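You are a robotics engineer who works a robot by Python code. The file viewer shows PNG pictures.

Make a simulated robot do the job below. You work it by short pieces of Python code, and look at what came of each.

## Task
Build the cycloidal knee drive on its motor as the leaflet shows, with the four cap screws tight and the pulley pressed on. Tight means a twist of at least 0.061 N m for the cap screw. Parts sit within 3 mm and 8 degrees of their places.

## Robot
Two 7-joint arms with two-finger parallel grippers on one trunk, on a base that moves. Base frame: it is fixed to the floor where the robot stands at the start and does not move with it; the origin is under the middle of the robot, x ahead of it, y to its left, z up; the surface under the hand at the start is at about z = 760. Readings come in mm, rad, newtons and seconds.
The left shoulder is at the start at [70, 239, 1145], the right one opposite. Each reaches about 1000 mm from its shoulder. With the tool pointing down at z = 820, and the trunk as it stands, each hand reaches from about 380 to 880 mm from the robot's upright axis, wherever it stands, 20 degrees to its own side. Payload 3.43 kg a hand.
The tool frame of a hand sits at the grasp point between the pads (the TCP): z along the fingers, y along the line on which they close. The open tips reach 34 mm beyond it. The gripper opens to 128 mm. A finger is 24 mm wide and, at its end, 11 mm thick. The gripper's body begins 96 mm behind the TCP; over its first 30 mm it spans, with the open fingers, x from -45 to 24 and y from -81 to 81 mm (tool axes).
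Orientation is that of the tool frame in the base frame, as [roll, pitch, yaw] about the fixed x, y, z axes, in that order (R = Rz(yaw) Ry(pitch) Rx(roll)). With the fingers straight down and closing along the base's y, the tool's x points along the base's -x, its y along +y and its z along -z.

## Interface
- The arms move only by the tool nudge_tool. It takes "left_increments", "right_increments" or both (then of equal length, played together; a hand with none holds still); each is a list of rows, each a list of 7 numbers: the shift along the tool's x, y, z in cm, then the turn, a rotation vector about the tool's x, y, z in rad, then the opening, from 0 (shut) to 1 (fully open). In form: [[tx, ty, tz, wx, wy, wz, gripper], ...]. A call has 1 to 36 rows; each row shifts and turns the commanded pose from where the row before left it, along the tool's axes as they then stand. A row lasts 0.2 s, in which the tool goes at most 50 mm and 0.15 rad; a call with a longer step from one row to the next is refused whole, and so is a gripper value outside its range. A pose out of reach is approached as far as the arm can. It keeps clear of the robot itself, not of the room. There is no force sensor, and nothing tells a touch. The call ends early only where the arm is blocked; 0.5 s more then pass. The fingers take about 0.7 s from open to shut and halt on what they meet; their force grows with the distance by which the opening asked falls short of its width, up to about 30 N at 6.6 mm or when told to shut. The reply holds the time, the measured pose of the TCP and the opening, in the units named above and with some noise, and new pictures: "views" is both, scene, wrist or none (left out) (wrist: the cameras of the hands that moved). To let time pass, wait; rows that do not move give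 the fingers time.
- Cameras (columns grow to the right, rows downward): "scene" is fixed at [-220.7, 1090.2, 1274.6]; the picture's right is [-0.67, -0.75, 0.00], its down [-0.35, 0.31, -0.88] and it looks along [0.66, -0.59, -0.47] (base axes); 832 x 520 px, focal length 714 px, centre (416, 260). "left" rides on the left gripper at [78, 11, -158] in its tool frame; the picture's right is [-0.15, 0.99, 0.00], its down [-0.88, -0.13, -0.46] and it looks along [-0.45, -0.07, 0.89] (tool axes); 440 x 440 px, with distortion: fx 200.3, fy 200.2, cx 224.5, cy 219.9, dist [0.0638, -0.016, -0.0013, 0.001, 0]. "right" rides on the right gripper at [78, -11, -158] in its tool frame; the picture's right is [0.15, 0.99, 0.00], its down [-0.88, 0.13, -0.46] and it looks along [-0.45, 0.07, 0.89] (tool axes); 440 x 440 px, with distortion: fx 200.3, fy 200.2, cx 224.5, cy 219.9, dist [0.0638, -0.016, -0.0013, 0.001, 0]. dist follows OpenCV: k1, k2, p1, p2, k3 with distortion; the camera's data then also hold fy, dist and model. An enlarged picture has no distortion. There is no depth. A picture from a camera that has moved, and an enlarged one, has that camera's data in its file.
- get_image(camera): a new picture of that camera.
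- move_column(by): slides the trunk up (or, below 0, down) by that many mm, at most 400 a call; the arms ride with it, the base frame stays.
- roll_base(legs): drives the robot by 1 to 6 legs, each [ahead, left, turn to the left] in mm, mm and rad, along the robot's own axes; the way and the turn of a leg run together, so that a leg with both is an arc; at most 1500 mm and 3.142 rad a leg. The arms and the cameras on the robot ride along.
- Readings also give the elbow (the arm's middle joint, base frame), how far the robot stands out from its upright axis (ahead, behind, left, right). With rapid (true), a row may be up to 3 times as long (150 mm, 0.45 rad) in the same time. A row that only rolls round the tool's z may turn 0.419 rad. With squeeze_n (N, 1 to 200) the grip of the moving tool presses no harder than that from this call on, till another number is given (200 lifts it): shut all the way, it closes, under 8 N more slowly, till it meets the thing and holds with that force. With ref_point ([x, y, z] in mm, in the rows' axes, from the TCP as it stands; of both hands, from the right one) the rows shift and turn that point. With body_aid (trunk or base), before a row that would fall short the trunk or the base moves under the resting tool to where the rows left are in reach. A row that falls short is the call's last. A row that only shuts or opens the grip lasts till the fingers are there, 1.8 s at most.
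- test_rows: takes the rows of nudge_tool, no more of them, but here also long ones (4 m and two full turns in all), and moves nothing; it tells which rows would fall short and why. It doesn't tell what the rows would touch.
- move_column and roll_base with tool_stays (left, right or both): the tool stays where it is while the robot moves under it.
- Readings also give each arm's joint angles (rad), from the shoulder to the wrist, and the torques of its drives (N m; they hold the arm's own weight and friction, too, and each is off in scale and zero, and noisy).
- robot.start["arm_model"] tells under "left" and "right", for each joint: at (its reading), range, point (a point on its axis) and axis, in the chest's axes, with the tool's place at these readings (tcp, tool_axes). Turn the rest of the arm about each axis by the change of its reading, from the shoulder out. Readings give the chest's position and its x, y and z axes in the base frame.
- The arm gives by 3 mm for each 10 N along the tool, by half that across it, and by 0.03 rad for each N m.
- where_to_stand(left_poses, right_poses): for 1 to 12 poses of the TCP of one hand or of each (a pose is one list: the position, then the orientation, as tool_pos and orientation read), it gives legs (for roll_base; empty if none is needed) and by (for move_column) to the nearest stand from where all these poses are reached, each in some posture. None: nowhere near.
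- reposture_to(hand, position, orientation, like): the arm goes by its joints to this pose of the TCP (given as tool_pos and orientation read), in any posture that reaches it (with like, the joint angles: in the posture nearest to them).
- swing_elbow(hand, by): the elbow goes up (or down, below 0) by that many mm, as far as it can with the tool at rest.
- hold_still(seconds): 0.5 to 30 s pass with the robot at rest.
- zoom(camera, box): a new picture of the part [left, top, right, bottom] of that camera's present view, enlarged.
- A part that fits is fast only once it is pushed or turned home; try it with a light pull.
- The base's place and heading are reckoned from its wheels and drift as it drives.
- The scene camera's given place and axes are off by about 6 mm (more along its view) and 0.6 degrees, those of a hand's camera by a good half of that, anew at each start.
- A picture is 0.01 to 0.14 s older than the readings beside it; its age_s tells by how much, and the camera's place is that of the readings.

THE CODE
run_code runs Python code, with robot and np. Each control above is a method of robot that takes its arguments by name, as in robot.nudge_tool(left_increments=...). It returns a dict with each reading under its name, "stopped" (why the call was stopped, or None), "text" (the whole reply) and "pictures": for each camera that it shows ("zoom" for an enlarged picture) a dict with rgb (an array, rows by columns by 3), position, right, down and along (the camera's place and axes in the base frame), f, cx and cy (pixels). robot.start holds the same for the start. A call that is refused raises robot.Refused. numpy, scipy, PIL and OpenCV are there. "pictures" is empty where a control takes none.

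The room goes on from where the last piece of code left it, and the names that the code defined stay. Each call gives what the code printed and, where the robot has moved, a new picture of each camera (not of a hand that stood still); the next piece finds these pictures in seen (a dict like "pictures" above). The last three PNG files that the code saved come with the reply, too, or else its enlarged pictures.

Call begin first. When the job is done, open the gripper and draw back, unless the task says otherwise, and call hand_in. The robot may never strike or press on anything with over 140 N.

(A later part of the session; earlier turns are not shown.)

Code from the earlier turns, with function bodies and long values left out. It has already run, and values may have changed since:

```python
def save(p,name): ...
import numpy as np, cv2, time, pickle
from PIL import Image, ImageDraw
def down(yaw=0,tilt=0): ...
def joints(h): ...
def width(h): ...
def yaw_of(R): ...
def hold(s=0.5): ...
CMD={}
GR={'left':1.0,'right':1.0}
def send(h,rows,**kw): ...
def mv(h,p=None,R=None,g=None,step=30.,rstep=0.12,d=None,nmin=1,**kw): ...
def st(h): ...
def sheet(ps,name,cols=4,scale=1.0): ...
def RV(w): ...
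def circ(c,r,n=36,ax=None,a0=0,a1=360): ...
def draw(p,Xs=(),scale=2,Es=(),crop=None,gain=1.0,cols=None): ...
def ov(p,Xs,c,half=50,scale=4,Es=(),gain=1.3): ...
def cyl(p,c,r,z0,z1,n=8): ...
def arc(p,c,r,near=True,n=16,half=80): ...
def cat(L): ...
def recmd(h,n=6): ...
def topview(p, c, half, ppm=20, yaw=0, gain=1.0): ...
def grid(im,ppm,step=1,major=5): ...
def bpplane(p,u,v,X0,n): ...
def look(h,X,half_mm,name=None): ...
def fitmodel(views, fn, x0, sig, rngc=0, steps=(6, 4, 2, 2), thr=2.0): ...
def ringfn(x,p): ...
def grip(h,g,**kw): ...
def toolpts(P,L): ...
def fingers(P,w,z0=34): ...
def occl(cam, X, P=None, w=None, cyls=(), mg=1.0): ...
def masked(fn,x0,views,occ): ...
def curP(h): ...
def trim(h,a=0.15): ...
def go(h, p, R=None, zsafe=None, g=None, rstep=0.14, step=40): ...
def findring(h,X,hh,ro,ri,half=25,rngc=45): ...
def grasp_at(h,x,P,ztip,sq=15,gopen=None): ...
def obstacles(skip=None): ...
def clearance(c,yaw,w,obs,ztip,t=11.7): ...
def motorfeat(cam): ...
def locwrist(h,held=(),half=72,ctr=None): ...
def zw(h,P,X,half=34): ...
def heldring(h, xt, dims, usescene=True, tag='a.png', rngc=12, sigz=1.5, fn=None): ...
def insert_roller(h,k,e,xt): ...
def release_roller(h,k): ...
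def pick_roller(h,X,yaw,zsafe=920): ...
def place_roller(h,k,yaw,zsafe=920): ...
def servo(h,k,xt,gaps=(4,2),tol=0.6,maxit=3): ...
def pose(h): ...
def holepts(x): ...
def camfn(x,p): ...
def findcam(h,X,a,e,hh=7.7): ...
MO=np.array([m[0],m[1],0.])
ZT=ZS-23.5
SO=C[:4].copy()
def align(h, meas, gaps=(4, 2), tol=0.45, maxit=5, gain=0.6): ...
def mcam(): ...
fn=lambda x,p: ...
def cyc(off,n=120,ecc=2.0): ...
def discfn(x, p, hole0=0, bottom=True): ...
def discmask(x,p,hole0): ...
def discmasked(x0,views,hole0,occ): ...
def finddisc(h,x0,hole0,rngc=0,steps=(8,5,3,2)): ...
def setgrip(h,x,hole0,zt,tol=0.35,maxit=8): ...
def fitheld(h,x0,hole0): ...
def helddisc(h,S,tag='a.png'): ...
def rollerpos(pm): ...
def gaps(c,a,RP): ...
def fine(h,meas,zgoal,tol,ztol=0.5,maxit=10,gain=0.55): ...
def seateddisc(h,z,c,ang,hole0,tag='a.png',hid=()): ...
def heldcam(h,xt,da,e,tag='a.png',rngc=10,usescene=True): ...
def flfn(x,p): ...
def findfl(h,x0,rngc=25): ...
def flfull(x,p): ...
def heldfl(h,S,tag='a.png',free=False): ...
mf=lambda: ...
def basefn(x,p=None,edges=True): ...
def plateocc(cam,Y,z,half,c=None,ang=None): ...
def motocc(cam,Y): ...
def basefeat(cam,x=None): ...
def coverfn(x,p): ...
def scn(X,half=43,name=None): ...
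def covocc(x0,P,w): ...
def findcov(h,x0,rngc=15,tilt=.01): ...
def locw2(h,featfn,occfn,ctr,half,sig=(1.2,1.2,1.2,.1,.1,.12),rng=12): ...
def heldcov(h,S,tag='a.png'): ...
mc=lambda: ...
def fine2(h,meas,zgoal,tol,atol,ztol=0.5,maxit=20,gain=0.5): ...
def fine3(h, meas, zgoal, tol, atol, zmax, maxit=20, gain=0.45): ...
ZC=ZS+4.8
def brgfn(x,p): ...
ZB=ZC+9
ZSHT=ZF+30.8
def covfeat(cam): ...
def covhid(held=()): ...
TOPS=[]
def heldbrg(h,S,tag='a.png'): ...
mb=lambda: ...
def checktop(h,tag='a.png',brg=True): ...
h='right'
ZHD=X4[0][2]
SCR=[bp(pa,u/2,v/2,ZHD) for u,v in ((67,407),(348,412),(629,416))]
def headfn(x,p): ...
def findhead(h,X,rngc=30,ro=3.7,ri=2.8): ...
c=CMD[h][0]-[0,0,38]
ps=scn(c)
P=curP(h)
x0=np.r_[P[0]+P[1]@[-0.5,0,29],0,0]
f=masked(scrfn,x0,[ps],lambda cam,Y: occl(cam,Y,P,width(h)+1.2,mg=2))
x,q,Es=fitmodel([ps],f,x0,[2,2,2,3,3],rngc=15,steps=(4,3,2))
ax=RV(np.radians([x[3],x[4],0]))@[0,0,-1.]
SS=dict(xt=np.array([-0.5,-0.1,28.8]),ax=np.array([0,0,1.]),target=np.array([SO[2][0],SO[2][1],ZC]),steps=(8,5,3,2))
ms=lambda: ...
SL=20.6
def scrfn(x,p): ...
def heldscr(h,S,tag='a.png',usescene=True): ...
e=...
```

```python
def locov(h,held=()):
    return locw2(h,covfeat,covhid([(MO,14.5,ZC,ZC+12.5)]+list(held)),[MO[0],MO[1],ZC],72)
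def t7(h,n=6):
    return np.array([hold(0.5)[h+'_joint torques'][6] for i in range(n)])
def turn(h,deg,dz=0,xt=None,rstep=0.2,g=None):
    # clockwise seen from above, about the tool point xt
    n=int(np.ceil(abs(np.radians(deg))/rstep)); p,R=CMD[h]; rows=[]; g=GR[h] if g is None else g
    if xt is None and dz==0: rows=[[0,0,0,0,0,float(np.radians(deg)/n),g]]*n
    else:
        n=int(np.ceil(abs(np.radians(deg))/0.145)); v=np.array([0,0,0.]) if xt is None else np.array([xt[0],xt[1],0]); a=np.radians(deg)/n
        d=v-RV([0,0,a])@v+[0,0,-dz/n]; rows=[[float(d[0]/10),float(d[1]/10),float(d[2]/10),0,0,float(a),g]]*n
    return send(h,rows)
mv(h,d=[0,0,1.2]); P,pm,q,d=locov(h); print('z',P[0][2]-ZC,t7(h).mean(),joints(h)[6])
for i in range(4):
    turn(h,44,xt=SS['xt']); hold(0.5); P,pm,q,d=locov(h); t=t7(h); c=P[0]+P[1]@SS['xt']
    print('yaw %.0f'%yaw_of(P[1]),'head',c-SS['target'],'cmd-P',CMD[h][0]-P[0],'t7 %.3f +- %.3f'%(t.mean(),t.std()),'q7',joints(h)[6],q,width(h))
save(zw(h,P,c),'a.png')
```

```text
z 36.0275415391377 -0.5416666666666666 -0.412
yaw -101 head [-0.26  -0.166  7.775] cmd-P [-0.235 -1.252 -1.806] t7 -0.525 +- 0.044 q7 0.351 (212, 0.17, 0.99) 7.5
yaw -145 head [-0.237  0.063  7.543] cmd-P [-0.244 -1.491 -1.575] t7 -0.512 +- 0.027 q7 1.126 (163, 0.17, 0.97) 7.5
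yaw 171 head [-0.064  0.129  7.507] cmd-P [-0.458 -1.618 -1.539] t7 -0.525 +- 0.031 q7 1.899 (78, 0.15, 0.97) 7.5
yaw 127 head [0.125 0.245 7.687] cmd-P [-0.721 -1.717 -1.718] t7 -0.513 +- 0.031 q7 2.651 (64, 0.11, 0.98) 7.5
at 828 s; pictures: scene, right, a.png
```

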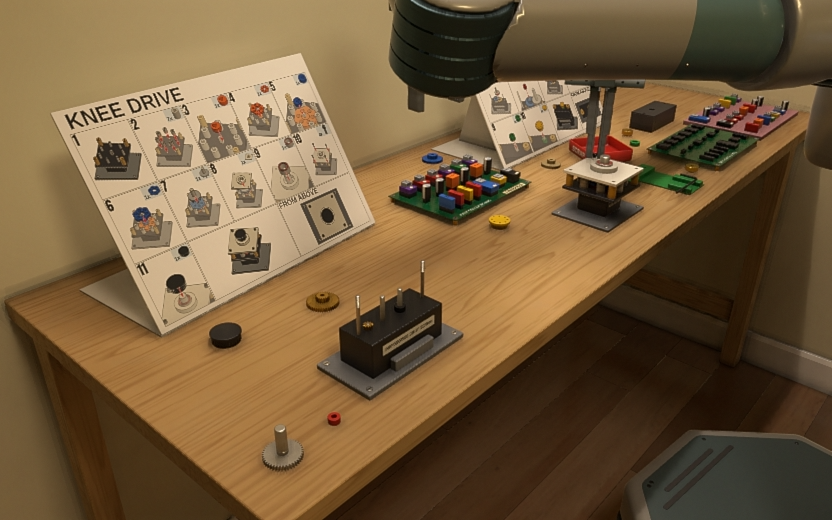

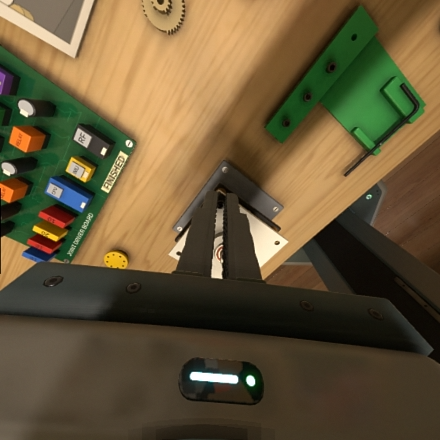

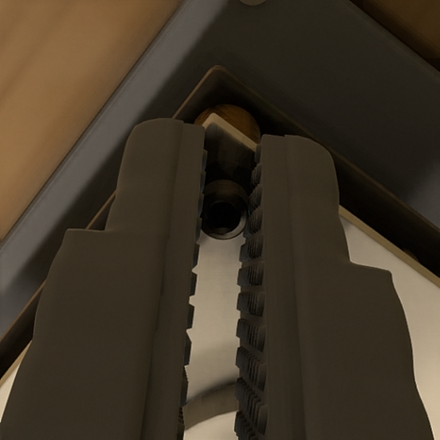

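```python
mv(h,d=[0,0,1.3]); grip(h,16/128); hold(0.5); mv(h,d=[0,0,30],step=8); mv(h,R=down(-145),rstep=0.14); mv(h,R=down(-82.7),rstep=0.14)
HEADZ={}
def headz(k,z0=None,tag=None):
    # height of a screw's head top over the cover, from the scene camera
    z0=z0 or HEADZ.get(k,7.5); c=np.array([SO[k][0],SO[k][1],ZC+z0]); ps=scn(c)
    def fn(x,p):
        c=np.array(x[:3]); return cat([cyl(p,c,4.25,c[2]-4.2,c[2]-.8,5),arc(p,c,3.8,False,12,60),arc(p,c-[0,0,4.8],4.1,True,8,80)])
    def fn2(x,p):
        X,T=fn([c[0]+x[0]*0.84,c[1]+x[0]*0.545,x[1]],p); return X[:22],T[:22]
    x,q,Es=fitmodel([ps],fn2,[0,c[2]],[1,2],steps=(5,3,2))
    HEADZ[k]=x[1]-ZC
    return x[1]-ZC,x[0],q,ov(ps,[fn2(x,ps)[0]],c-[0,0,3],36,6,gain=1.5)
r=headz(2); print(r[:3]); TOPS.append((SO[2],5,ZC,ZC+8.5))
go(h,[MO[0],MO[1],905],down(-82.7),g=60/128); hold(0.5); xc=checktop(h,'b.png')
def pick_screw(h,X):
    go(h,[X[0],X[1],ZHD+34+8],down(-82.7),zsafe=915,g=20/128)
    x,q,P,im=findhead(h,X); print('head',x,q,P[0])
    if q[2]<0.75 or np.hypot(x[0]-P[0][0],x[1]-P[0][1])>5: raise RuntimeError('bad fit')
    mv(h,d=[x[0]-P[0][0],x[1]-P[0][1],0],g=16/128); mv(h,d=[0,0,ZHD-4.6+34-P[0][2]],step=4)
    for i in range(4):
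        x,q,P,im=findhead(h,x); xt=(x[:3]-P[0])@P[1]; print(xt,q)
        if abs(xt[0])<0.8 and abs(xt[1])<0.6 and abs(xt[2]-29.3)<1.0: break
        mv(h,d=0.7*P[1]@(xt-[0,0,29.3]))
    grip(h,0.0,squeeze_n=25); hold(0.5); print('w',width(h))
    if not 6.5<width(h)<8.8: raise RuntimeError('bad grasp')
    mv(h,d=[0,0,20],step=2.5); mv(h,d=[0,0,60],step=15); return xt
def start_screw(h,k,xt):
    global SS
    SS=dict(xt=np.array([xt[0],-0.2,xt[2]-0.4]),ax=np.array([0,0,1.]),target=np.array([SO[k][0],SO[k][1],ZC]),steps=(9,6,4,3,2))
    go(h,SS['target']+[0,0,12+SL+xt[2]],down(-57),zsafe=915)
    ms=lambda: heldscr(h,SS)
    e,ea=ms(); print(e,SS['xt'],np.degrees(SS['axm'][:2]),SS['q'])
    if SS['q'][1][2]<0.5 or SS['q'][0][2]<0.8: raise RuntimeError('bad fit')
    e,ea=align(h,ms,gaps=(6,2),tol=0.4,maxit=8,gain=0.45)
    return e
xt=pick_screw(h,SCR[1]); e=start_screw(h,1,xt); print(SS['xt'],np.degrees(SS['axm'][:2]),SS['q'])
Image.fromarray(r[3]).save('c.png')
```

```text
(np.float64(7.707255410778657), np.float64(-0.3438092336465622), (18, 0.22, 0.94))
cover [-0.003 -0.316 -0.094] 0.08 [-0.089 -0.117] (64, 0.14, 1.0) (432, 0.37, 0.88)
bearing [-0.071 -0.792 11.978] (104, 0.24, 0.88)
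head [ 484.317 -103.411  780.307    3.617    2.766] (46, 0.24, 1.0) [ 483.666 -102.77   823.703]
[ 0.531 -1.457 28.548] (46, 0.19, 1.0)
[-0.161 -1.239 29.012] (46, 0.19, 1.0)
[-0.241 -0.027 29.413] (46, 0.23, 0.98)
w 7.5
[ 1.17   2.813 12.949] [-0.078 -0.135 29.283] [-0.289  0.686] ((58, 0.12, 1.0), (96, 0.39, 0.93))
e [0.138 0.103 4.064] 0.0
e [ 0.781 -0.662  2.284] 0.0
e [ 0.114 -0.09   2.34 ] 0.0
[-0.233  0.065 29.41 ] [0.127 0.11 ] ((57, 0.12, 1.0), (92, 0.42, 0.7))
at 857 s; pictures: scene, right, b.png, a.png, c.png
```

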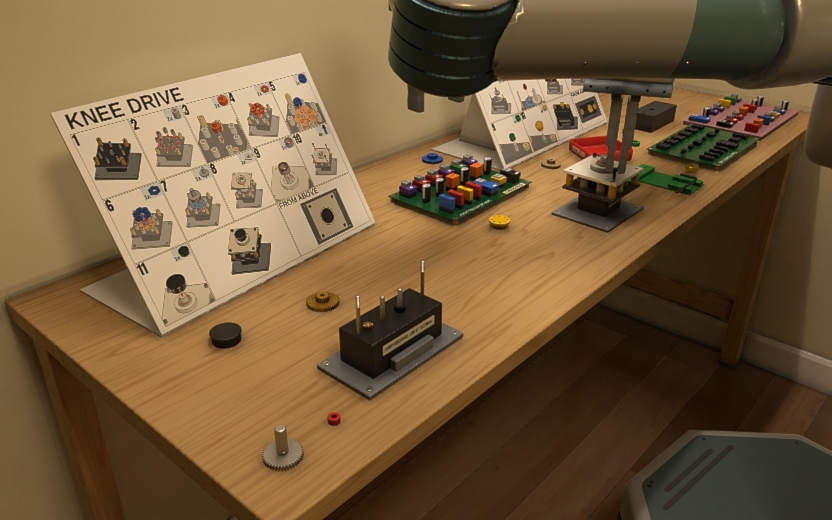

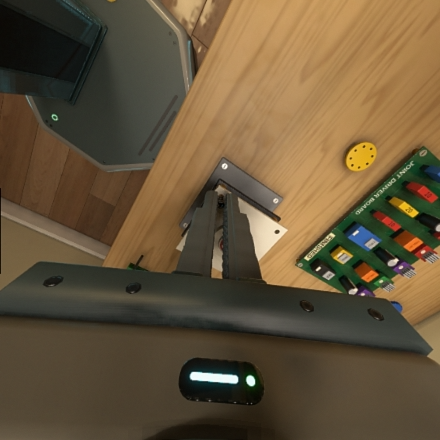

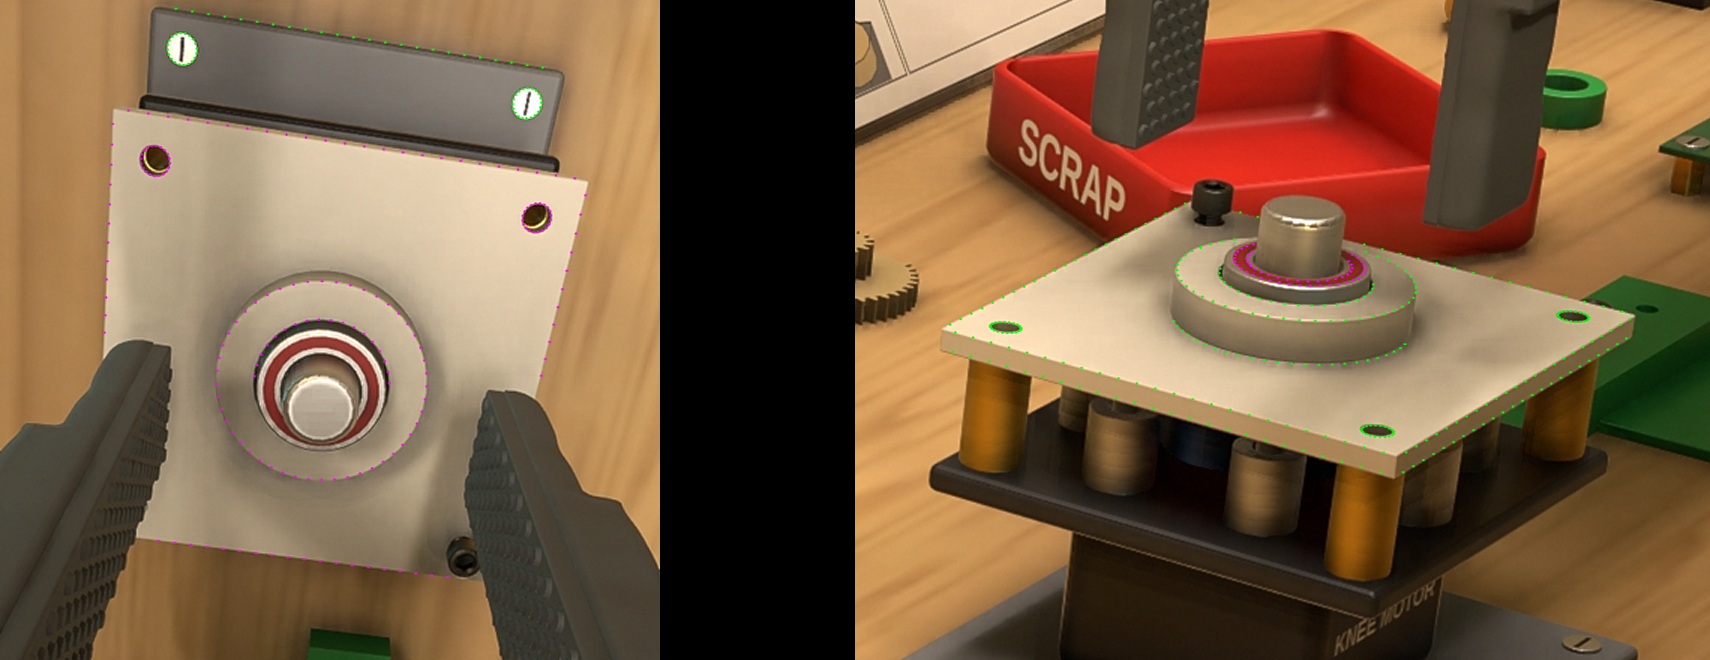

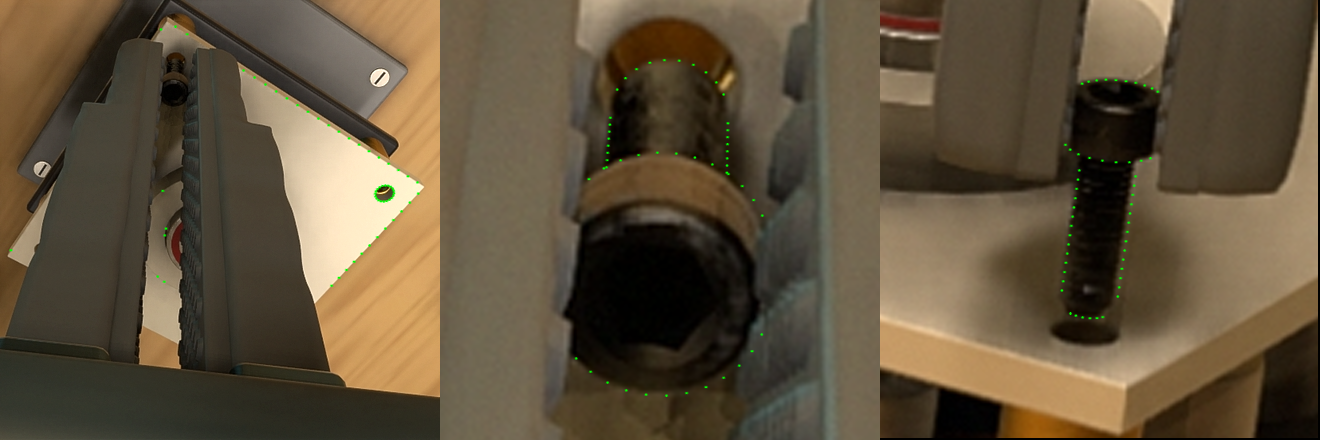

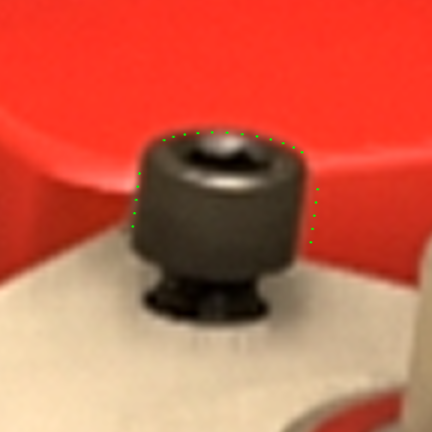

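```python
def sink_screw(h,k,e):
    ms=lambda: heldscr(h,SS)
    for i in range(9):
        z0=e[2]; mv(h,d=[-e[0]*.4,-e[1]*.4,-2.5],step=1.25); e,ea=ms(); lag=CMD[h][0][2]-SS['P'][0][2]
        print('e',e,'cmd-P %.1f'%lag,SS['xt'],SS['q'][1])
        if z0-e[2]<1.0: break
    if e[2]>-12: raise RuntimeError('stuck early')
    mv(h,d=[0,0,max(0,-lag-2.0)])
    turn(h,172,xt=SS['xt']); hold(0.5); print('t7',t7(h).mean(),joints(h)[6])
    mv(h,d=[0,0,1.3]); grip(h,16/128); hold(0.5); mv(h,d=[0,0,30],step=8); mv(h,R=down(-145),rstep=0.14); mv(h,R=down(-82.7),rstep=0.14)
    r=headz(k); print('headz',r[:3]); TOPS.append((SO[k],5,ZC,ZC+8.5)); return r[3]
im1=sink_screw(h,1,e)
xt=pick_screw(h,SCR[2]); e=start_screw(h,0,xt); print(SS['xt'],np.degrees(SS['axm'][:2]),SS['q'])
Image.fromarray(im1).save('c.png')
```

```text
e [-0.726 -0.432  0.594] cmd-P -0.3 [-0.274 -0.247 29.4  ] (94, 0.5, 0.84)
e [-0.844 -0.027 -1.692] cmd-P -0.4 [-0.249 -0.272 29.323] (78, 0.61, 0.83)
e [-0.663  0.012 -3.666] cmd-P -0.9 [-0.213 -0.267 29.253] (66, 0.62, 0.68)
e [ 0.447 -0.535 -5.734] cmd-P -1.3 [-0.237 -0.272 29.311] (61, 0.53, 0.72)
e [ 0.051  0.004 -8.137] cmd-P -1.5 [-0.264 -0.24  29.379] (52, 0.65, 0.62)
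e [  0.137  -0.453 -10.87 ] cmd-P -1.2 [-0.315 -0.171 29.349] (41, 0.37, 0.83)
e [  0.044  -0.283 -12.581] cmd-P -2.2 [-0.309 -0.237 29.552] (41, 0.27, 0.85)
e [  0.059  -0.278 -12.592] cmd-P -4.7 [-0.264 -0.247 29.482] (39, 0.35, 0.9)
t7 -0.5266666666666667 2.859
headz (np.float64(7.756285669563454), np.float64(0.2287664957038514), (18, 0.3, 1.0))
head [479.365 -74.603 780.307   3.625   2.782] (46, 0.21, 1.0) [480.063 -73.159 823.303]
[ 1.158 -1.37  29.047] (46, 0.19, 1.0)
[ 0.396 -0.907 29.286] (46, 0.21, 1.0)
[ 0.195  0.348 29.691] (46, 0.18, 1.0)
w 7.2
[ 3.143  1.414 15.516] [ 0.167 -0.146 29.282] [-1.178  2.05 ] ((163, 0.14, 0.88), (99, 0.24, 0.74))
e [-0.899  1.891  4.574] 0.0
e [-0.221 -0.986  1.589] 0.0
e [-0.195 -0.972  1.611] 0.0
e [-0.328 -0.188  1.874] 0.0
[ 0.038  0.008 29.785] [-1.136  1.499] ((156, 0.14, 0.99), (96, 0.47, 0.82))
at 905 s; pictures: scene, right, a.png, c.png
```

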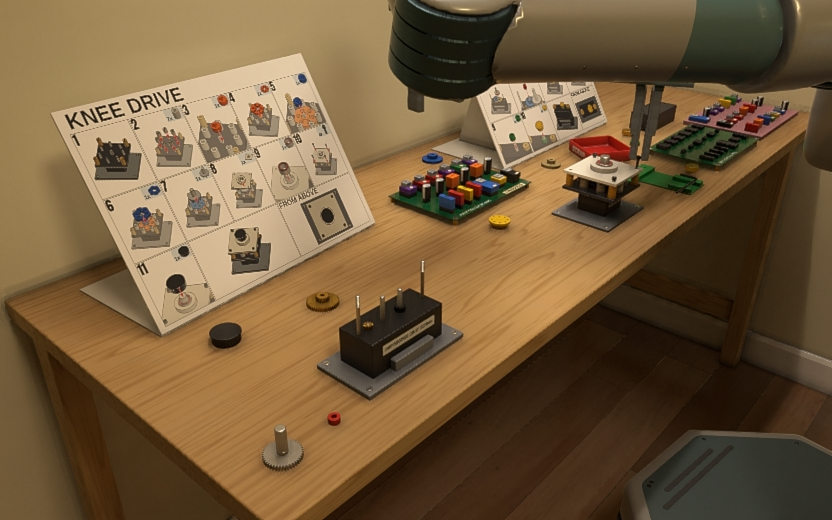

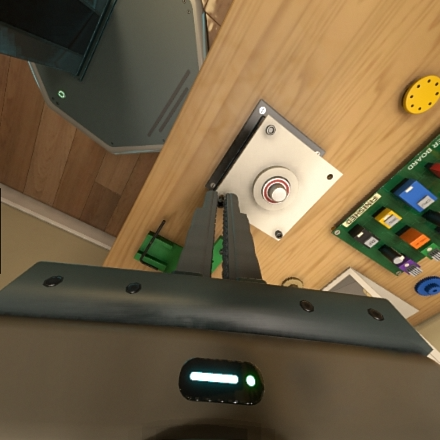

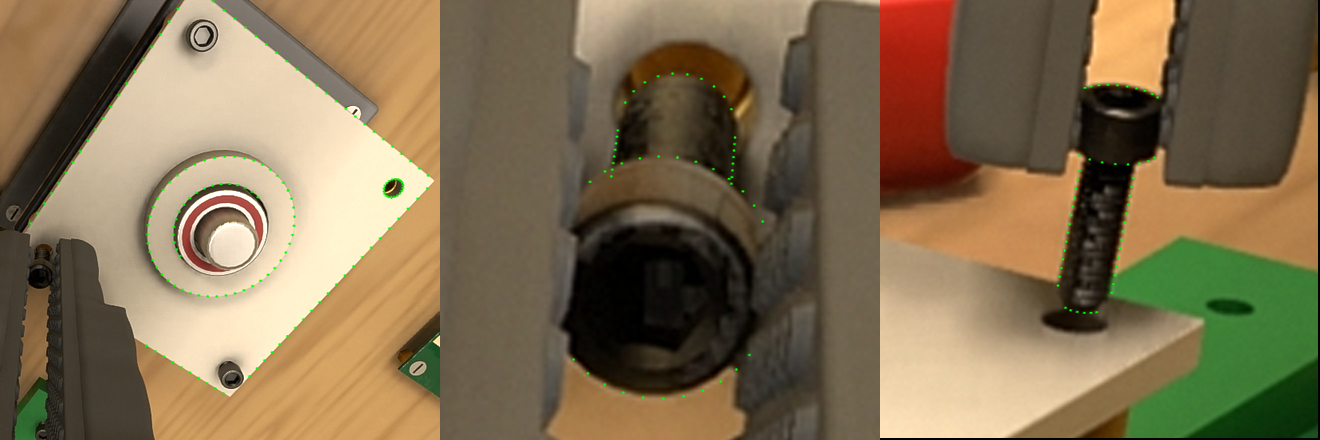

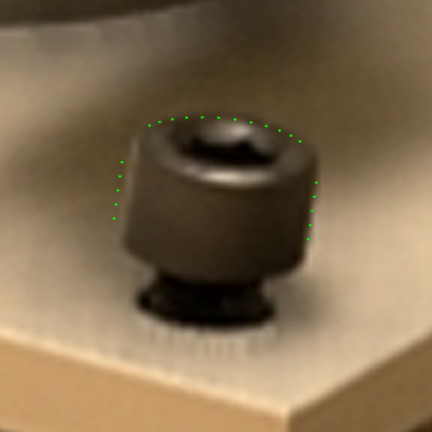

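```python
im1=sink_screw(h,0,e)
xt=pick_screw(h,SCR[3]); e=start_screw(h,3,xt); print(SS['xt'],np.degrees(SS['axm'][:2]),SS['q'])
if np.hypot(e[0],e[1])<0.8: im2=sink_screw(h,3,e)
sheet([headz(k)[3] for k in range(4)],'c.png'); print(HEADZ)
```

```text
e [ 0.037  0.304 -0.837] cmd-P -1.4 [ 0.076  0.123 29.755] (76, 0.58, 0.8)
e [-0.619  0.415 -2.356] cmd-P -2.4 [ 0.104  0.16  29.7  ] (68, 0.52, 0.85)
e [-0.528 -0.231 -6.006] cmd-P -1.3 [-0.044  0.101 29.763] (54, 0.29, 0.74)
e [-0.664  0.487 -8.463] cmd-P -1.3 [ 0.05   0.185 29.768] (44, 0.39, 0.89)
e [ -0.099   0.312 -11.196] cmd-P -1.1 [-0.506  0.076 29.772] (36, 0.39, 0.89)
e [ -0.022  -0.231 -12.623] cmd-P -2.4 [-0.618 -0.139 29.969] (41, 0.34, 0.9)
e [  0.008  -0.203 -12.63 ] cmd-P -4.9 [-0.646 -0.198 30.017] (37, 0.31, 0.92)
t7 -0.5083333333333334 2.82
headz (np.float64(7.849723101858444), np.float64(-0.20585047294335948), (21, 0.37, 0.81))
head [474.833 -44.531 780.307   3.61    2.764] (46, 0.25, 1.0) [476.91  -41.698 823.603]
[ 1.157  0.27  29.846] (46, 0.24, 0.98)
[ 1.308  0.173 29.653] (46, 0.22, 1.0)
[ 0.769  0.33  28.979] (46, 0.22, 1.0)
w 7.4
[-0.521  3.788 13.713] [ 0.332 -0.25  30.052] [-1.77   1.061] ((132, 0.15, 1.0), (99, 0.44, 0.85))
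e [-0.01  -2.122  2.855] 0.0
e [0.819 1.561 4.824] 0.0
e [0.662 1.397 3.797] 0.0
e [0.781 1.257 3.802] 0.0
e [0.836 0.531 3.928] 0.0
e [ 0.054 -0.573  2.808] 0.0
e [ 0.082 -0.544  2.859] 0.0
e [-0.82   1.408  2.134] 0.0
e [1.017 0.135 1.884] 0.0
e [ 0.725 -0.518  1.833] 0.0
[ 0.262 -0.306 30.275] [-2.007  1.208] ((128, 0.13, 1.0), (98, 0.35, 0.87))
{2: np.float64(7.696188465551927), 1: np.float64(7.794869780193039), 0: np.float64(7.880484539244549), 3: np.float64(7.753279843417886)}
at 956 s; pictures: scene, right, a.png, c.png
```

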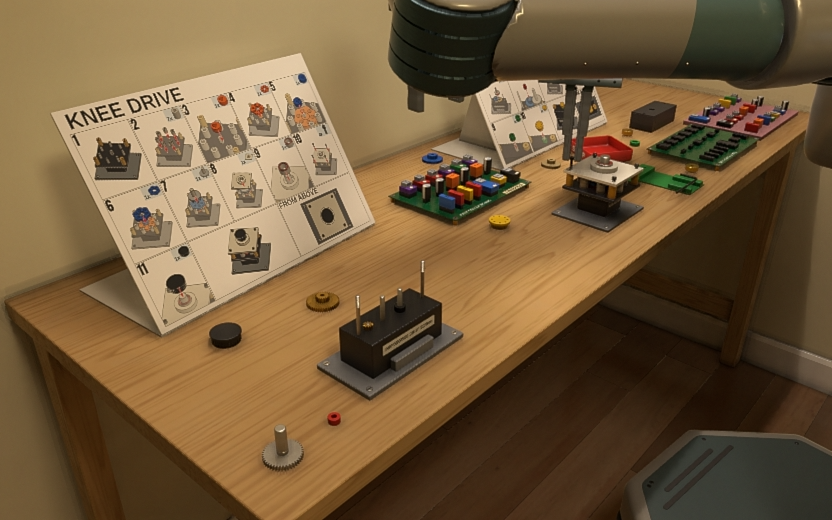

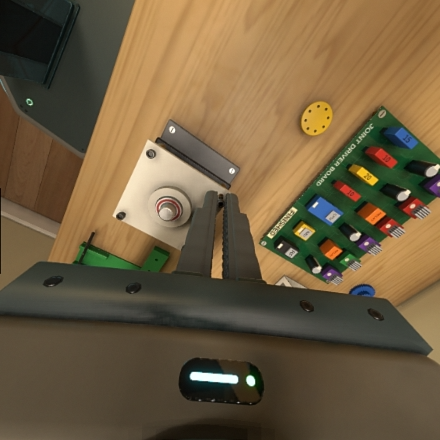

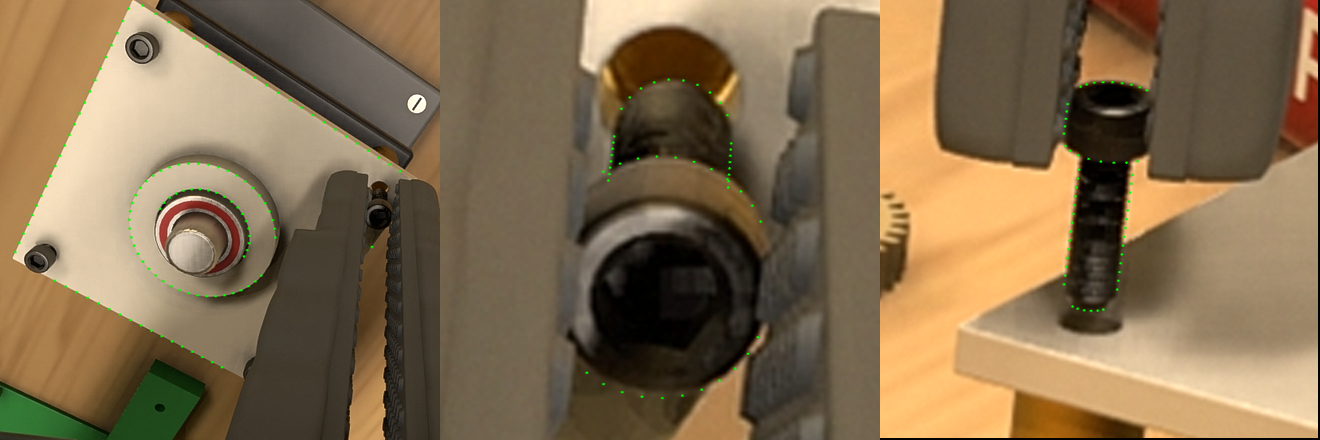

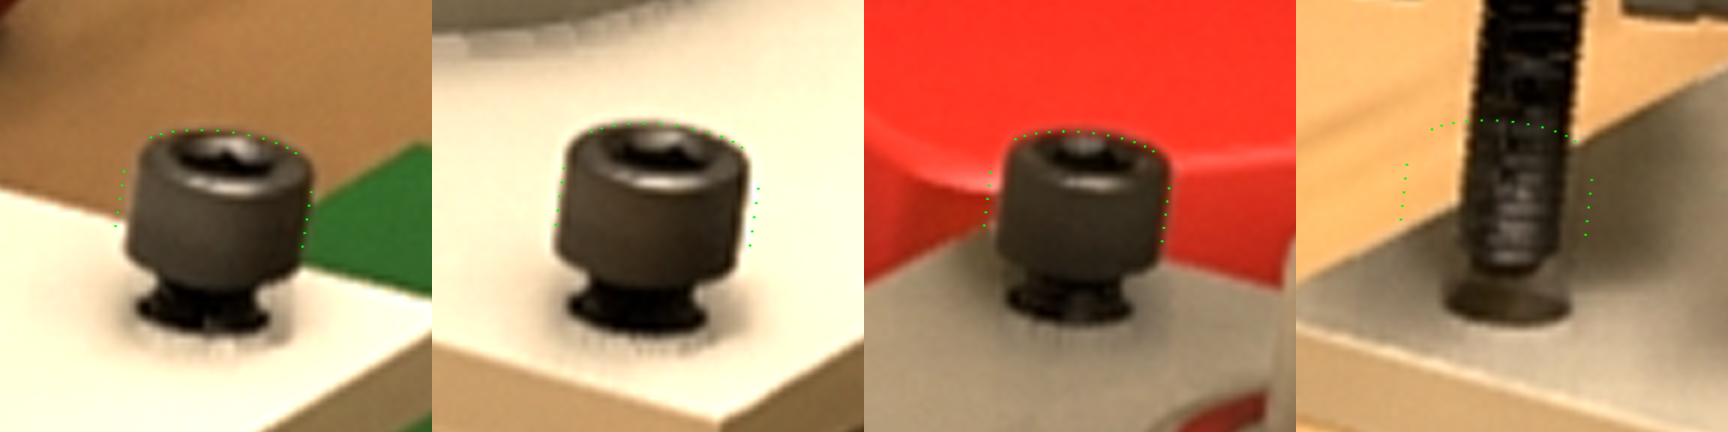

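```python
ms=lambda: heldscr(h,SS)
e,ea=fine3(h,ms,1.2,0.45,1,2.3,maxit=14,gain=0.4)
if np.hypot(e[0],e[1])<0.8: im2=sink_screw(h,3,e)
sheet([headz(k)[3] for k in range(4)],'c.png'); print(HEADZ)
```

```text
e [ 0.701 -0.473  1.842] 0.0
e [ 0.682 -0.466  1.837] 0.0
e [-0.751  0.04   1.846] 0.0
e [-0.852  0.128  1.848] 0.0
e [-0.909 -0.067  1.024] 0.0
e [-0.13  -0.415  2.088] 0.0
e [ 0.223  0.584 -1.118] cmd-P -1.6 [ 0.187 -0.292 30.226] (79, 0.44, 0.86)
e [-0.264 -0.123 -2.138] cmd-P -3.2 [ 0.167 -0.276 30.297] (75, 0.43, 0.81)
e [ 0.405 -0.01  -4.934] cmd-P -2.7 [ 0.204 -0.273 30.157] (62, 0.27, 0.82)
e [ 0.109 -0.167 -7.28 ] cmd-P -2.8 [ 0.264 -0.305 30.067] (53, 0.31, 0.81)
e [ -0.351  -0.475 -10.243] cmd-P -2.3 [ 0.304 -0.256 30.015] (48, 0.27, 0.83)
e [ -0.056  -0.318 -11.262] cmd-P -3.8 [ 0.281 -0.279 30.093] (46, 0.3, 0.89)
e [ -0.393  -0.073 -12.473] cmd-P -5.2 [ 0.539 -0.366 30.2  ] (44, 0.35, 0.84)
e [ -0.397  -0.009 -12.453] cmd-P -7.5 [ 0.633 -0.397 29.982] (39, 0.32, 0.9)
t7 -0.49499999999999994 2.618
headz (np.float64(7.8300407833851295), np.float64(-0.2823502120424716), (20, 0.28, 0.85))
{2: np.float64(7.701374905188345), 1: np.float64(7.784014259975265), 0: np.float64(7.934741794128058), 3: np.float64(7.832541877214567)}
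at 988 s; pictures: scene, right, a.png, c.png
```

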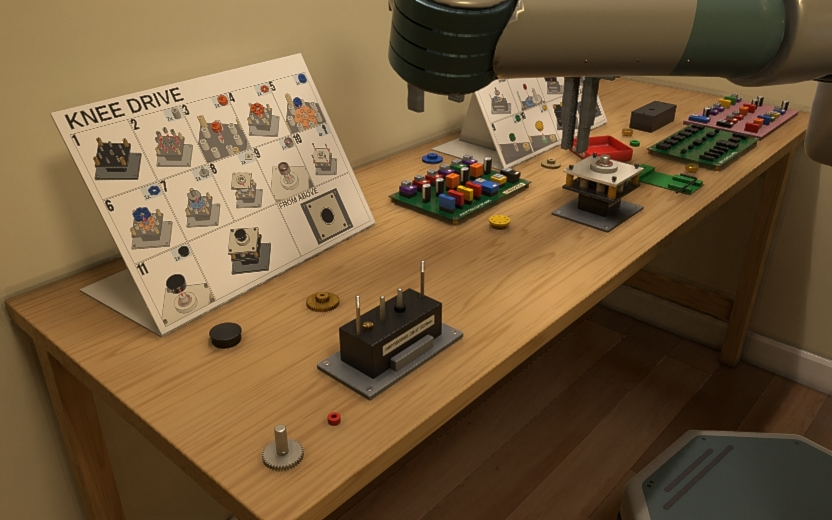

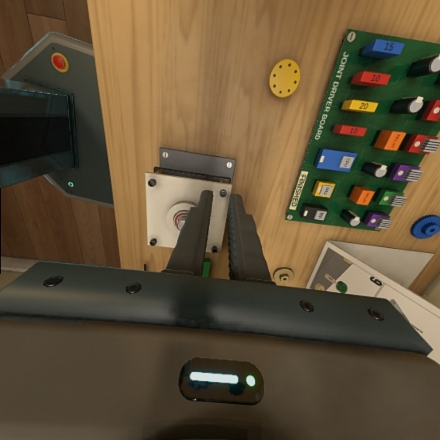

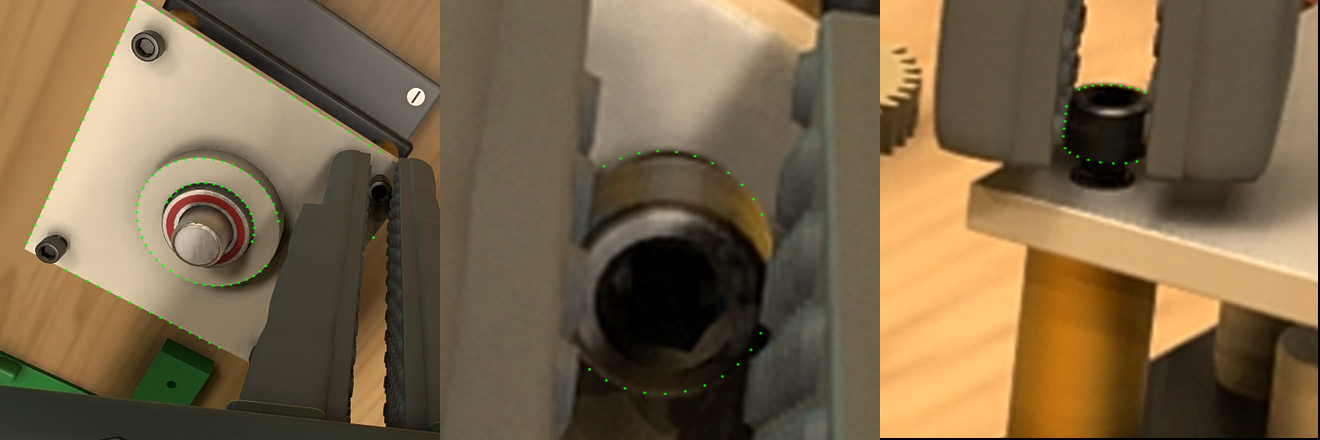

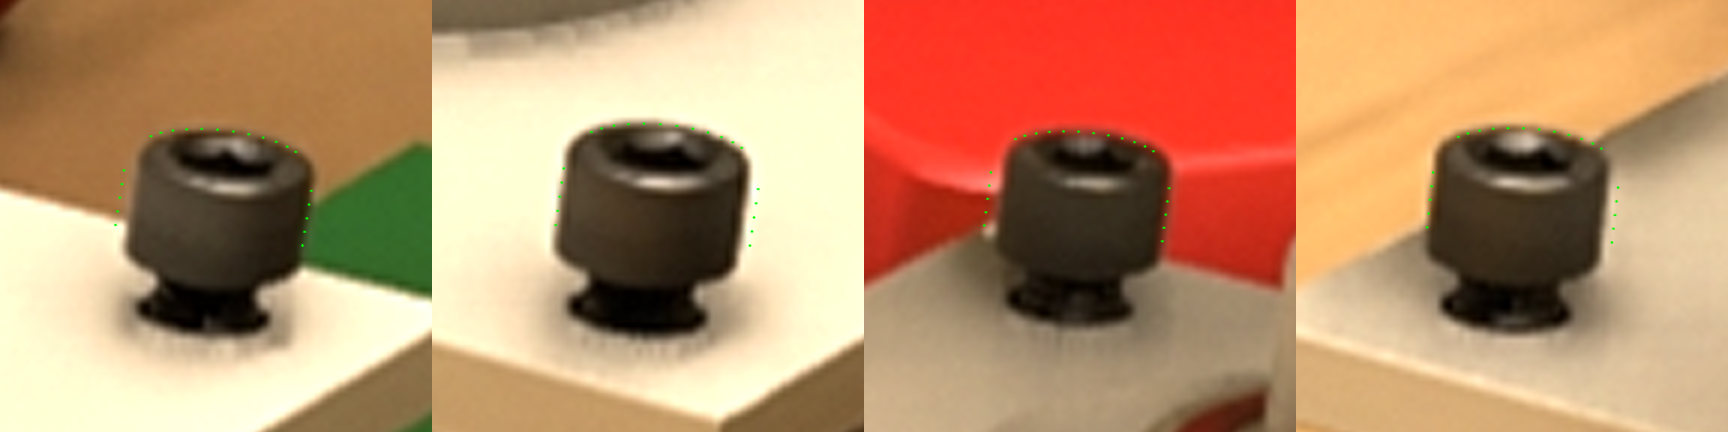

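```python
def headz(k,z0=None):
    z0=z0 or HEADZ.get(k,7.5); c=np.array([SO[k][0],SO[k][1],ZC+z0]); ps=scn(c)
    def fn2(x,p):
        cc=np.array([c[0]+x[0]*0.84,c[1]+x[0]*0.545,x[1]]); return cat([cyl(p,cc,4.0,cc[2]-4.0,cc[2]-.8,5),arc(p,cc,3.65,False,12,60)])
    x,q,Es=fitmodel([ps],fn2,[0,c[2]],[1,2],steps=(5,3,2))
    HEADZ[k]=round(float(x[1]-ZC),2)
    return HEADZ[k],x[0],q,ov(ps,[fn2(x,ps)[0]],c-[0,0,3],36,6,gain=1.5)
def feat2(cam): return cat([covfeat(cam),basefeat(cam)])
def locov(h):
    hid=covhid([(MO,14.5,ZC,ZC+12.5)])
    def occ(cam,Y): return hid(cam,Y)|((Y[:,2]<ZT)&(plateocc(cam,Y,ZC,51)|plateocc(cam,Y,ZC-4,51)|motocc(cam,Y)))
    return locw2(h,feat2,occ,[MO[0],MO[1],ZC-10],80)
def centre(h,k,ztip,tol=0.5,maxit=6,verbose=False):
    for i in range(maxit+1):
        hold(0.5); P,pm,q,d=locov(h); e=P[0]+P[1]@[0,0,34]-[SO[k][0],SO[k][1],ZC+ztip]
        if verbose: print('  c',e,q)
        if q[2]<0.7 or np.abs(e).max()>12: raise RuntimeError('lost %s %s'%(e,q))
        if (np.hypot(e[0],e[1])<tol and abs(e[2])<0.6) or i==maxit: break
        mv(h,d=-e*(0.9 if np.abs(e).max()>2 else 0.5),step=3)
    return e,P
def yaw_for_q7(h,q):  # yaw at which joint 7 reads q
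    return -np.degrees(q-joints(h)[6])
def to_q7(h,q): 
    d=np.degrees(q-joints(h)[6])
    if abs(d)>1: turn(h,d,rstep=0.4)
def over_screw(h,k):
    if CMD[h][0][2]<ZC+34+32: mv(h,[CMD[h][0][0],CMD[h][0][1],ZC+34+34],step=10)
    go(h,[SO[k][0],SO[k][1],ZC+34+34],g=16/128); to_q7(h,-2.75)
    centre(h,k,HEADZ[k]+5,tol=1.2)
def stroke(h,k,sq,deg=315):
    zt=max(1.3,HEADZ[k]-4.6+0.3)
    e,P=centre(h,k,zt)
    grip(h,0.0,squeeze_n=sq); hold(0.5); w=width(h)
    turn(h,deg,dz=-0.6 if zt>1.8 else 0,rstep=0.25); t=t7(h,8); w2=width(h); q7=joints(h)[6]
    grip(h,16/128); hold(0.5); t0=t7(h,4)
    turn(h,-(deg-157),rstep=0.4); hold(0.5); r=headz(k) if False else None
    # look from the scene camera with the gap facing it
    yw=yaw_of(CMD[h][1]); d=(yw+57+90)%180-90; turn(h,d,rstep=0.4); hold(0.5); r=headz(k)
    to_q7(h,-2.75)
    print('screw',k,'e',e,'w',w,w2,'q7 %.2f'%q7,'t7 %.3f free %.3f'%(t.mean(),t0.mean()),'headz',r[0],r[2])
    return r[3]
sheet([headz(k)[3] for k in range(4)],'c.png'); print(HEADZ)
over_screw(h,3); ims=[stroke(h,3,15) for i in range(2)]; sheet(ims,'b.png')
```

```text
{2: 7.76, 1: 7.85, 0: 7.96, 3: 7.9}
Traceback (most recent call last):
  File "code108", line 44, in <module>
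    over_screw(h,3); ims=[stroke(h,3,15) for i in range(2)]; sheet(ims,'b.png')
    ~~~~~~~~~~^^^^^
  File "code108", line 30, in over_screw
    centre(h,k,HEADZ[k]+5,tol=1.2)
    ~~~~~~^^^^^^^^^^^^^^^^^^^^^^^^
  File "code108", line 18, in centre
    if q[2]<0.7 or np.abs(e).max()>12: raise RuntimeError('lost %s %s'%(e,q))
                                       ^^^^^^^^^^^^^^^^^^^^^^^^^^^^^^^^^^^^^^
RuntimeError: lost [ 0.295  2.606 23.698] (171, 0.17, 0.94)
at 992 s; pictures: scene, right, c.png
```

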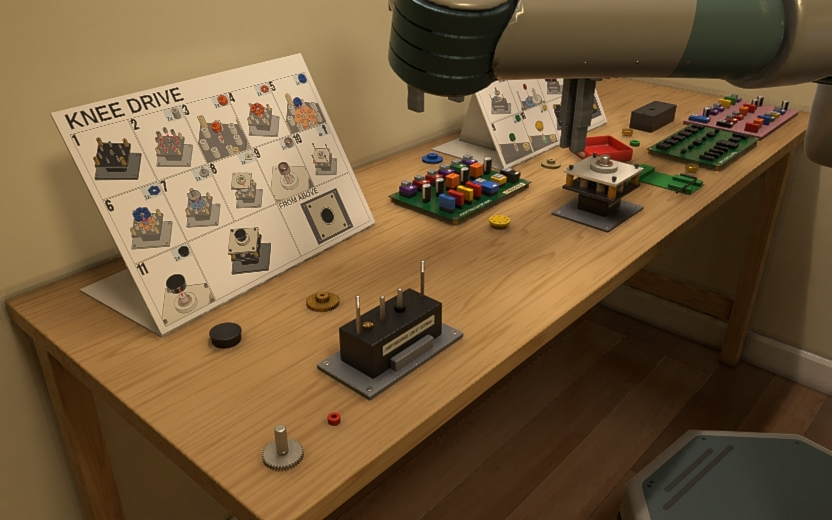

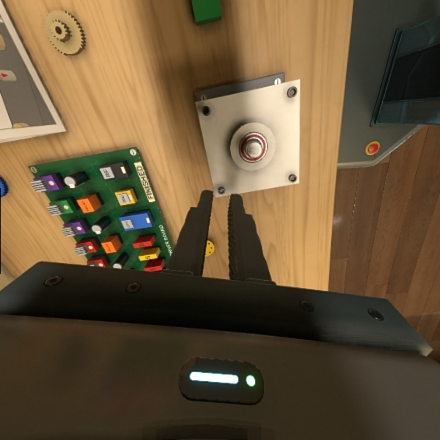

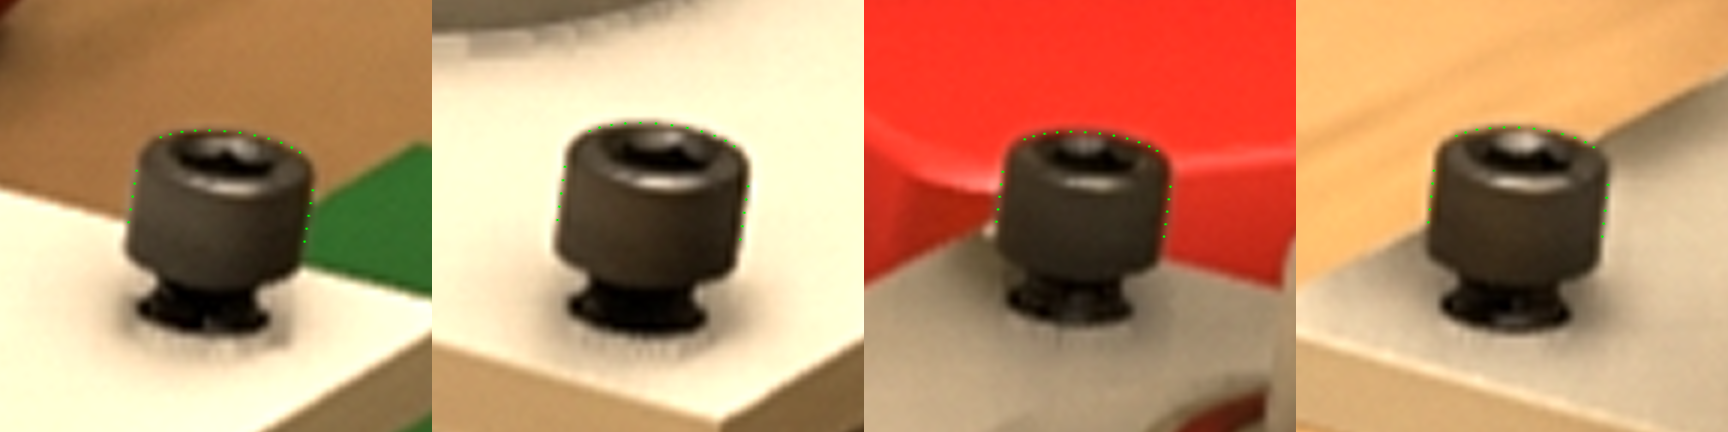

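```python
def centre(h,k,ztip,tol=0.5,maxit=6,verbose=False):
    for i in range(maxit+1):
        hold(0.5); P,pm,q,d=locov(h); e=P[0]+P[1]@[0,0,34]-[SO[k][0],SO[k][1],ZC+ztip]
        if verbose: print('  c',e,q)
        if q[2]<0.7 or np.abs(e[:2]).max()>7 or abs(e[2])>35: raise RuntimeError('lost %s %s'%(e,q))
        if (np.hypot(e[0],e[1])<tol and abs(e[2])<0.6) or i==maxit: break
        mv(h,d=-e*(0.9 if np.abs(e).max()>2 else 0.5),step=4)
    return e,P
centre(h,3,HEADZ[3]+5,tol=1.2,verbose=True)
ims=[stroke(h,3,15) for i in range(2)]; sheet(ims,'b.png')
```

```text
c [ 0.254  2.655 23.67 ] (173, 0.17, 0.94)
  c [-1.28   0.377  2.464] (168, 0.19, 0.97)
  c [ 1.164 -0.054  0.438] (170, 0.15, 0.98)
screw 3 e [-0.757 -0.275 -0.217] w 7.4 7.4 q7 2.73 t7 -0.536 free -0.485 headz 7.15 (22, 0.17, 1.0)
screw 3 e [-0.336 -0.205 -0.269] w 7.0 7.0 q7 2.74 t7 -0.520 free -0.500 headz 6.44 (22, 0.26, 0.95)
at 1046 s; pictures: scene, right, b.png
```

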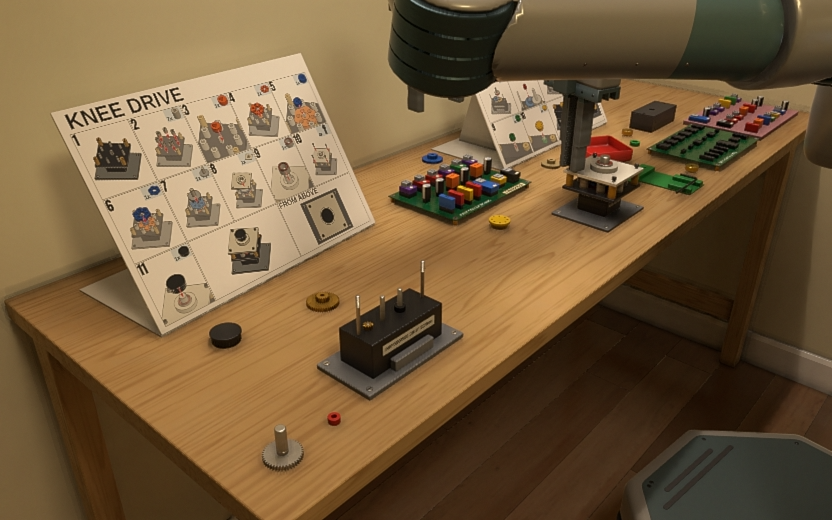

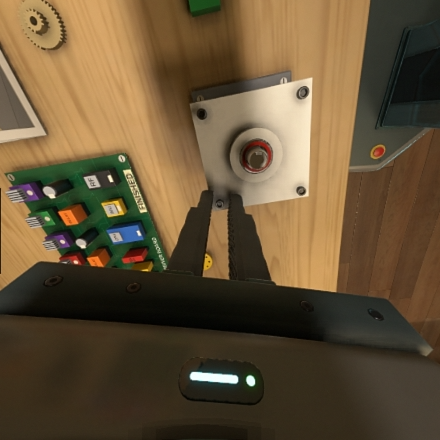

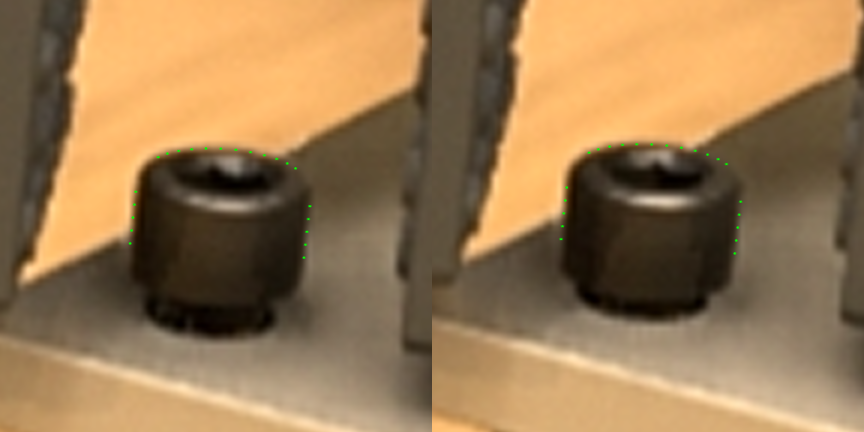

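```python
import inspect
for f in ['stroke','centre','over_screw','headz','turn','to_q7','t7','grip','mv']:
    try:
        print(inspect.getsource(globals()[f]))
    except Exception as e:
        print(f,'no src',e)
print(HEADZ, SO)
st('right')
```

```text
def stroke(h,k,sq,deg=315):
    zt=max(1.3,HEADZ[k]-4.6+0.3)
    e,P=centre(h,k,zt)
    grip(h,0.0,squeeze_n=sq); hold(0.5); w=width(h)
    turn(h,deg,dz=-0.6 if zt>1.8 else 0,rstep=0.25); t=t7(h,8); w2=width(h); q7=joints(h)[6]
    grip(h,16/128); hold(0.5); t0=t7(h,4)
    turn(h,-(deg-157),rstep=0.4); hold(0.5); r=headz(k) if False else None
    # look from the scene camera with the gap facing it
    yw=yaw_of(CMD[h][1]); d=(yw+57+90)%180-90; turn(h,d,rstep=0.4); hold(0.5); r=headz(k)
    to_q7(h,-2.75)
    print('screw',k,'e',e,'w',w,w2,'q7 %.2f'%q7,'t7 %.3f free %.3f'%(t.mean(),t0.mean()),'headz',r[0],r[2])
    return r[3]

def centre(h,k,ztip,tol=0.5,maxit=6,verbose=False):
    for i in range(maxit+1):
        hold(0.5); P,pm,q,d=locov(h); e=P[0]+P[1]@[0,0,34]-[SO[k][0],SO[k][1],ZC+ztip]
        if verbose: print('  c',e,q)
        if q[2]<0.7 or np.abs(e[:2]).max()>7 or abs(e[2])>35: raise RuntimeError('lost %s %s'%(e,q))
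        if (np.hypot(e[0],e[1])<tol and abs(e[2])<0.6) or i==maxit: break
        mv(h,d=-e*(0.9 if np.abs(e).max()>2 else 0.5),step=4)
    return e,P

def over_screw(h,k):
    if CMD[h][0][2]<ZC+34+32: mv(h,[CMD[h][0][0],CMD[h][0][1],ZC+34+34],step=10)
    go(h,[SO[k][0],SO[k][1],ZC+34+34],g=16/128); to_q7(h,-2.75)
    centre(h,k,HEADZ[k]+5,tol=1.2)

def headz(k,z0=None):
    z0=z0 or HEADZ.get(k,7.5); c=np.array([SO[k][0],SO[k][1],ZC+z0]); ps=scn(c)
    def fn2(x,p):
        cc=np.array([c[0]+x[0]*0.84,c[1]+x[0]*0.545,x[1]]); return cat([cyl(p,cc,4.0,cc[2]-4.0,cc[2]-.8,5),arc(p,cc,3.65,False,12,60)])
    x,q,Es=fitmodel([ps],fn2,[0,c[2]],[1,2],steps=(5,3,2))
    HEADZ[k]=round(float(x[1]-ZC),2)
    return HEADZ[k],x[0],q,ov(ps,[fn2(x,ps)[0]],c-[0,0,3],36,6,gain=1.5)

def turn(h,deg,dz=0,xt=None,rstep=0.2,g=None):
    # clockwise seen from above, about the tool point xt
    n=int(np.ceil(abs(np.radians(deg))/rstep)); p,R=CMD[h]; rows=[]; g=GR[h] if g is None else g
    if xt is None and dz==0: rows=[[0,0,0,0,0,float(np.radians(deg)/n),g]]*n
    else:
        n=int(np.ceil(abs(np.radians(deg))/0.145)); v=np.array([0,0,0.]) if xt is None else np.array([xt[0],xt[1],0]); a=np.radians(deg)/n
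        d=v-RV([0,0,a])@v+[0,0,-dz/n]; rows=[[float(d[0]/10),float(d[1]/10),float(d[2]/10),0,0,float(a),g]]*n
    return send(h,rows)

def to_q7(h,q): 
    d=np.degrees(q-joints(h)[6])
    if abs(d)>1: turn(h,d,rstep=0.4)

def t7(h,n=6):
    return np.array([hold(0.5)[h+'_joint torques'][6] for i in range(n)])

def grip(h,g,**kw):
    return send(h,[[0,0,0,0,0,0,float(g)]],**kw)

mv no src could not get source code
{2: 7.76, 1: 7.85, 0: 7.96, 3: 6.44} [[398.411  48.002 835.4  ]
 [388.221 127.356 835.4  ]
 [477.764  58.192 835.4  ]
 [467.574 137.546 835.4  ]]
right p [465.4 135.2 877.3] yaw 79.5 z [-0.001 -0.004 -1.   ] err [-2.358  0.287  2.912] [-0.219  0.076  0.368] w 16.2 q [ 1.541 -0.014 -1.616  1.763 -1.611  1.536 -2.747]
at 1046 s; pictures: none, as the robot has not moved
```

```python
h='right'
ims=[]
for i in range(2):
    ims.append(stroke(h,3,15))
    if HEADZ[3]<5.3: break
sheet(ims,'s.png') if 'sheet' in globals() else None
```

```text
screw 3 e [-0.063  0.197 -0.267] w 7.2 7.0 q7 2.73 t7 -0.499 free -0.518 headz 5.76 (22, 0.24, 0.82)
screw 3 e [0.147 0.245 0.238] w 7.3 7.1 q7 2.75 t7 -0.540 free -0.560 headz 5.01 (21, 0.28, 0.95)
at 1097 s; pictures: scene, s.png
```

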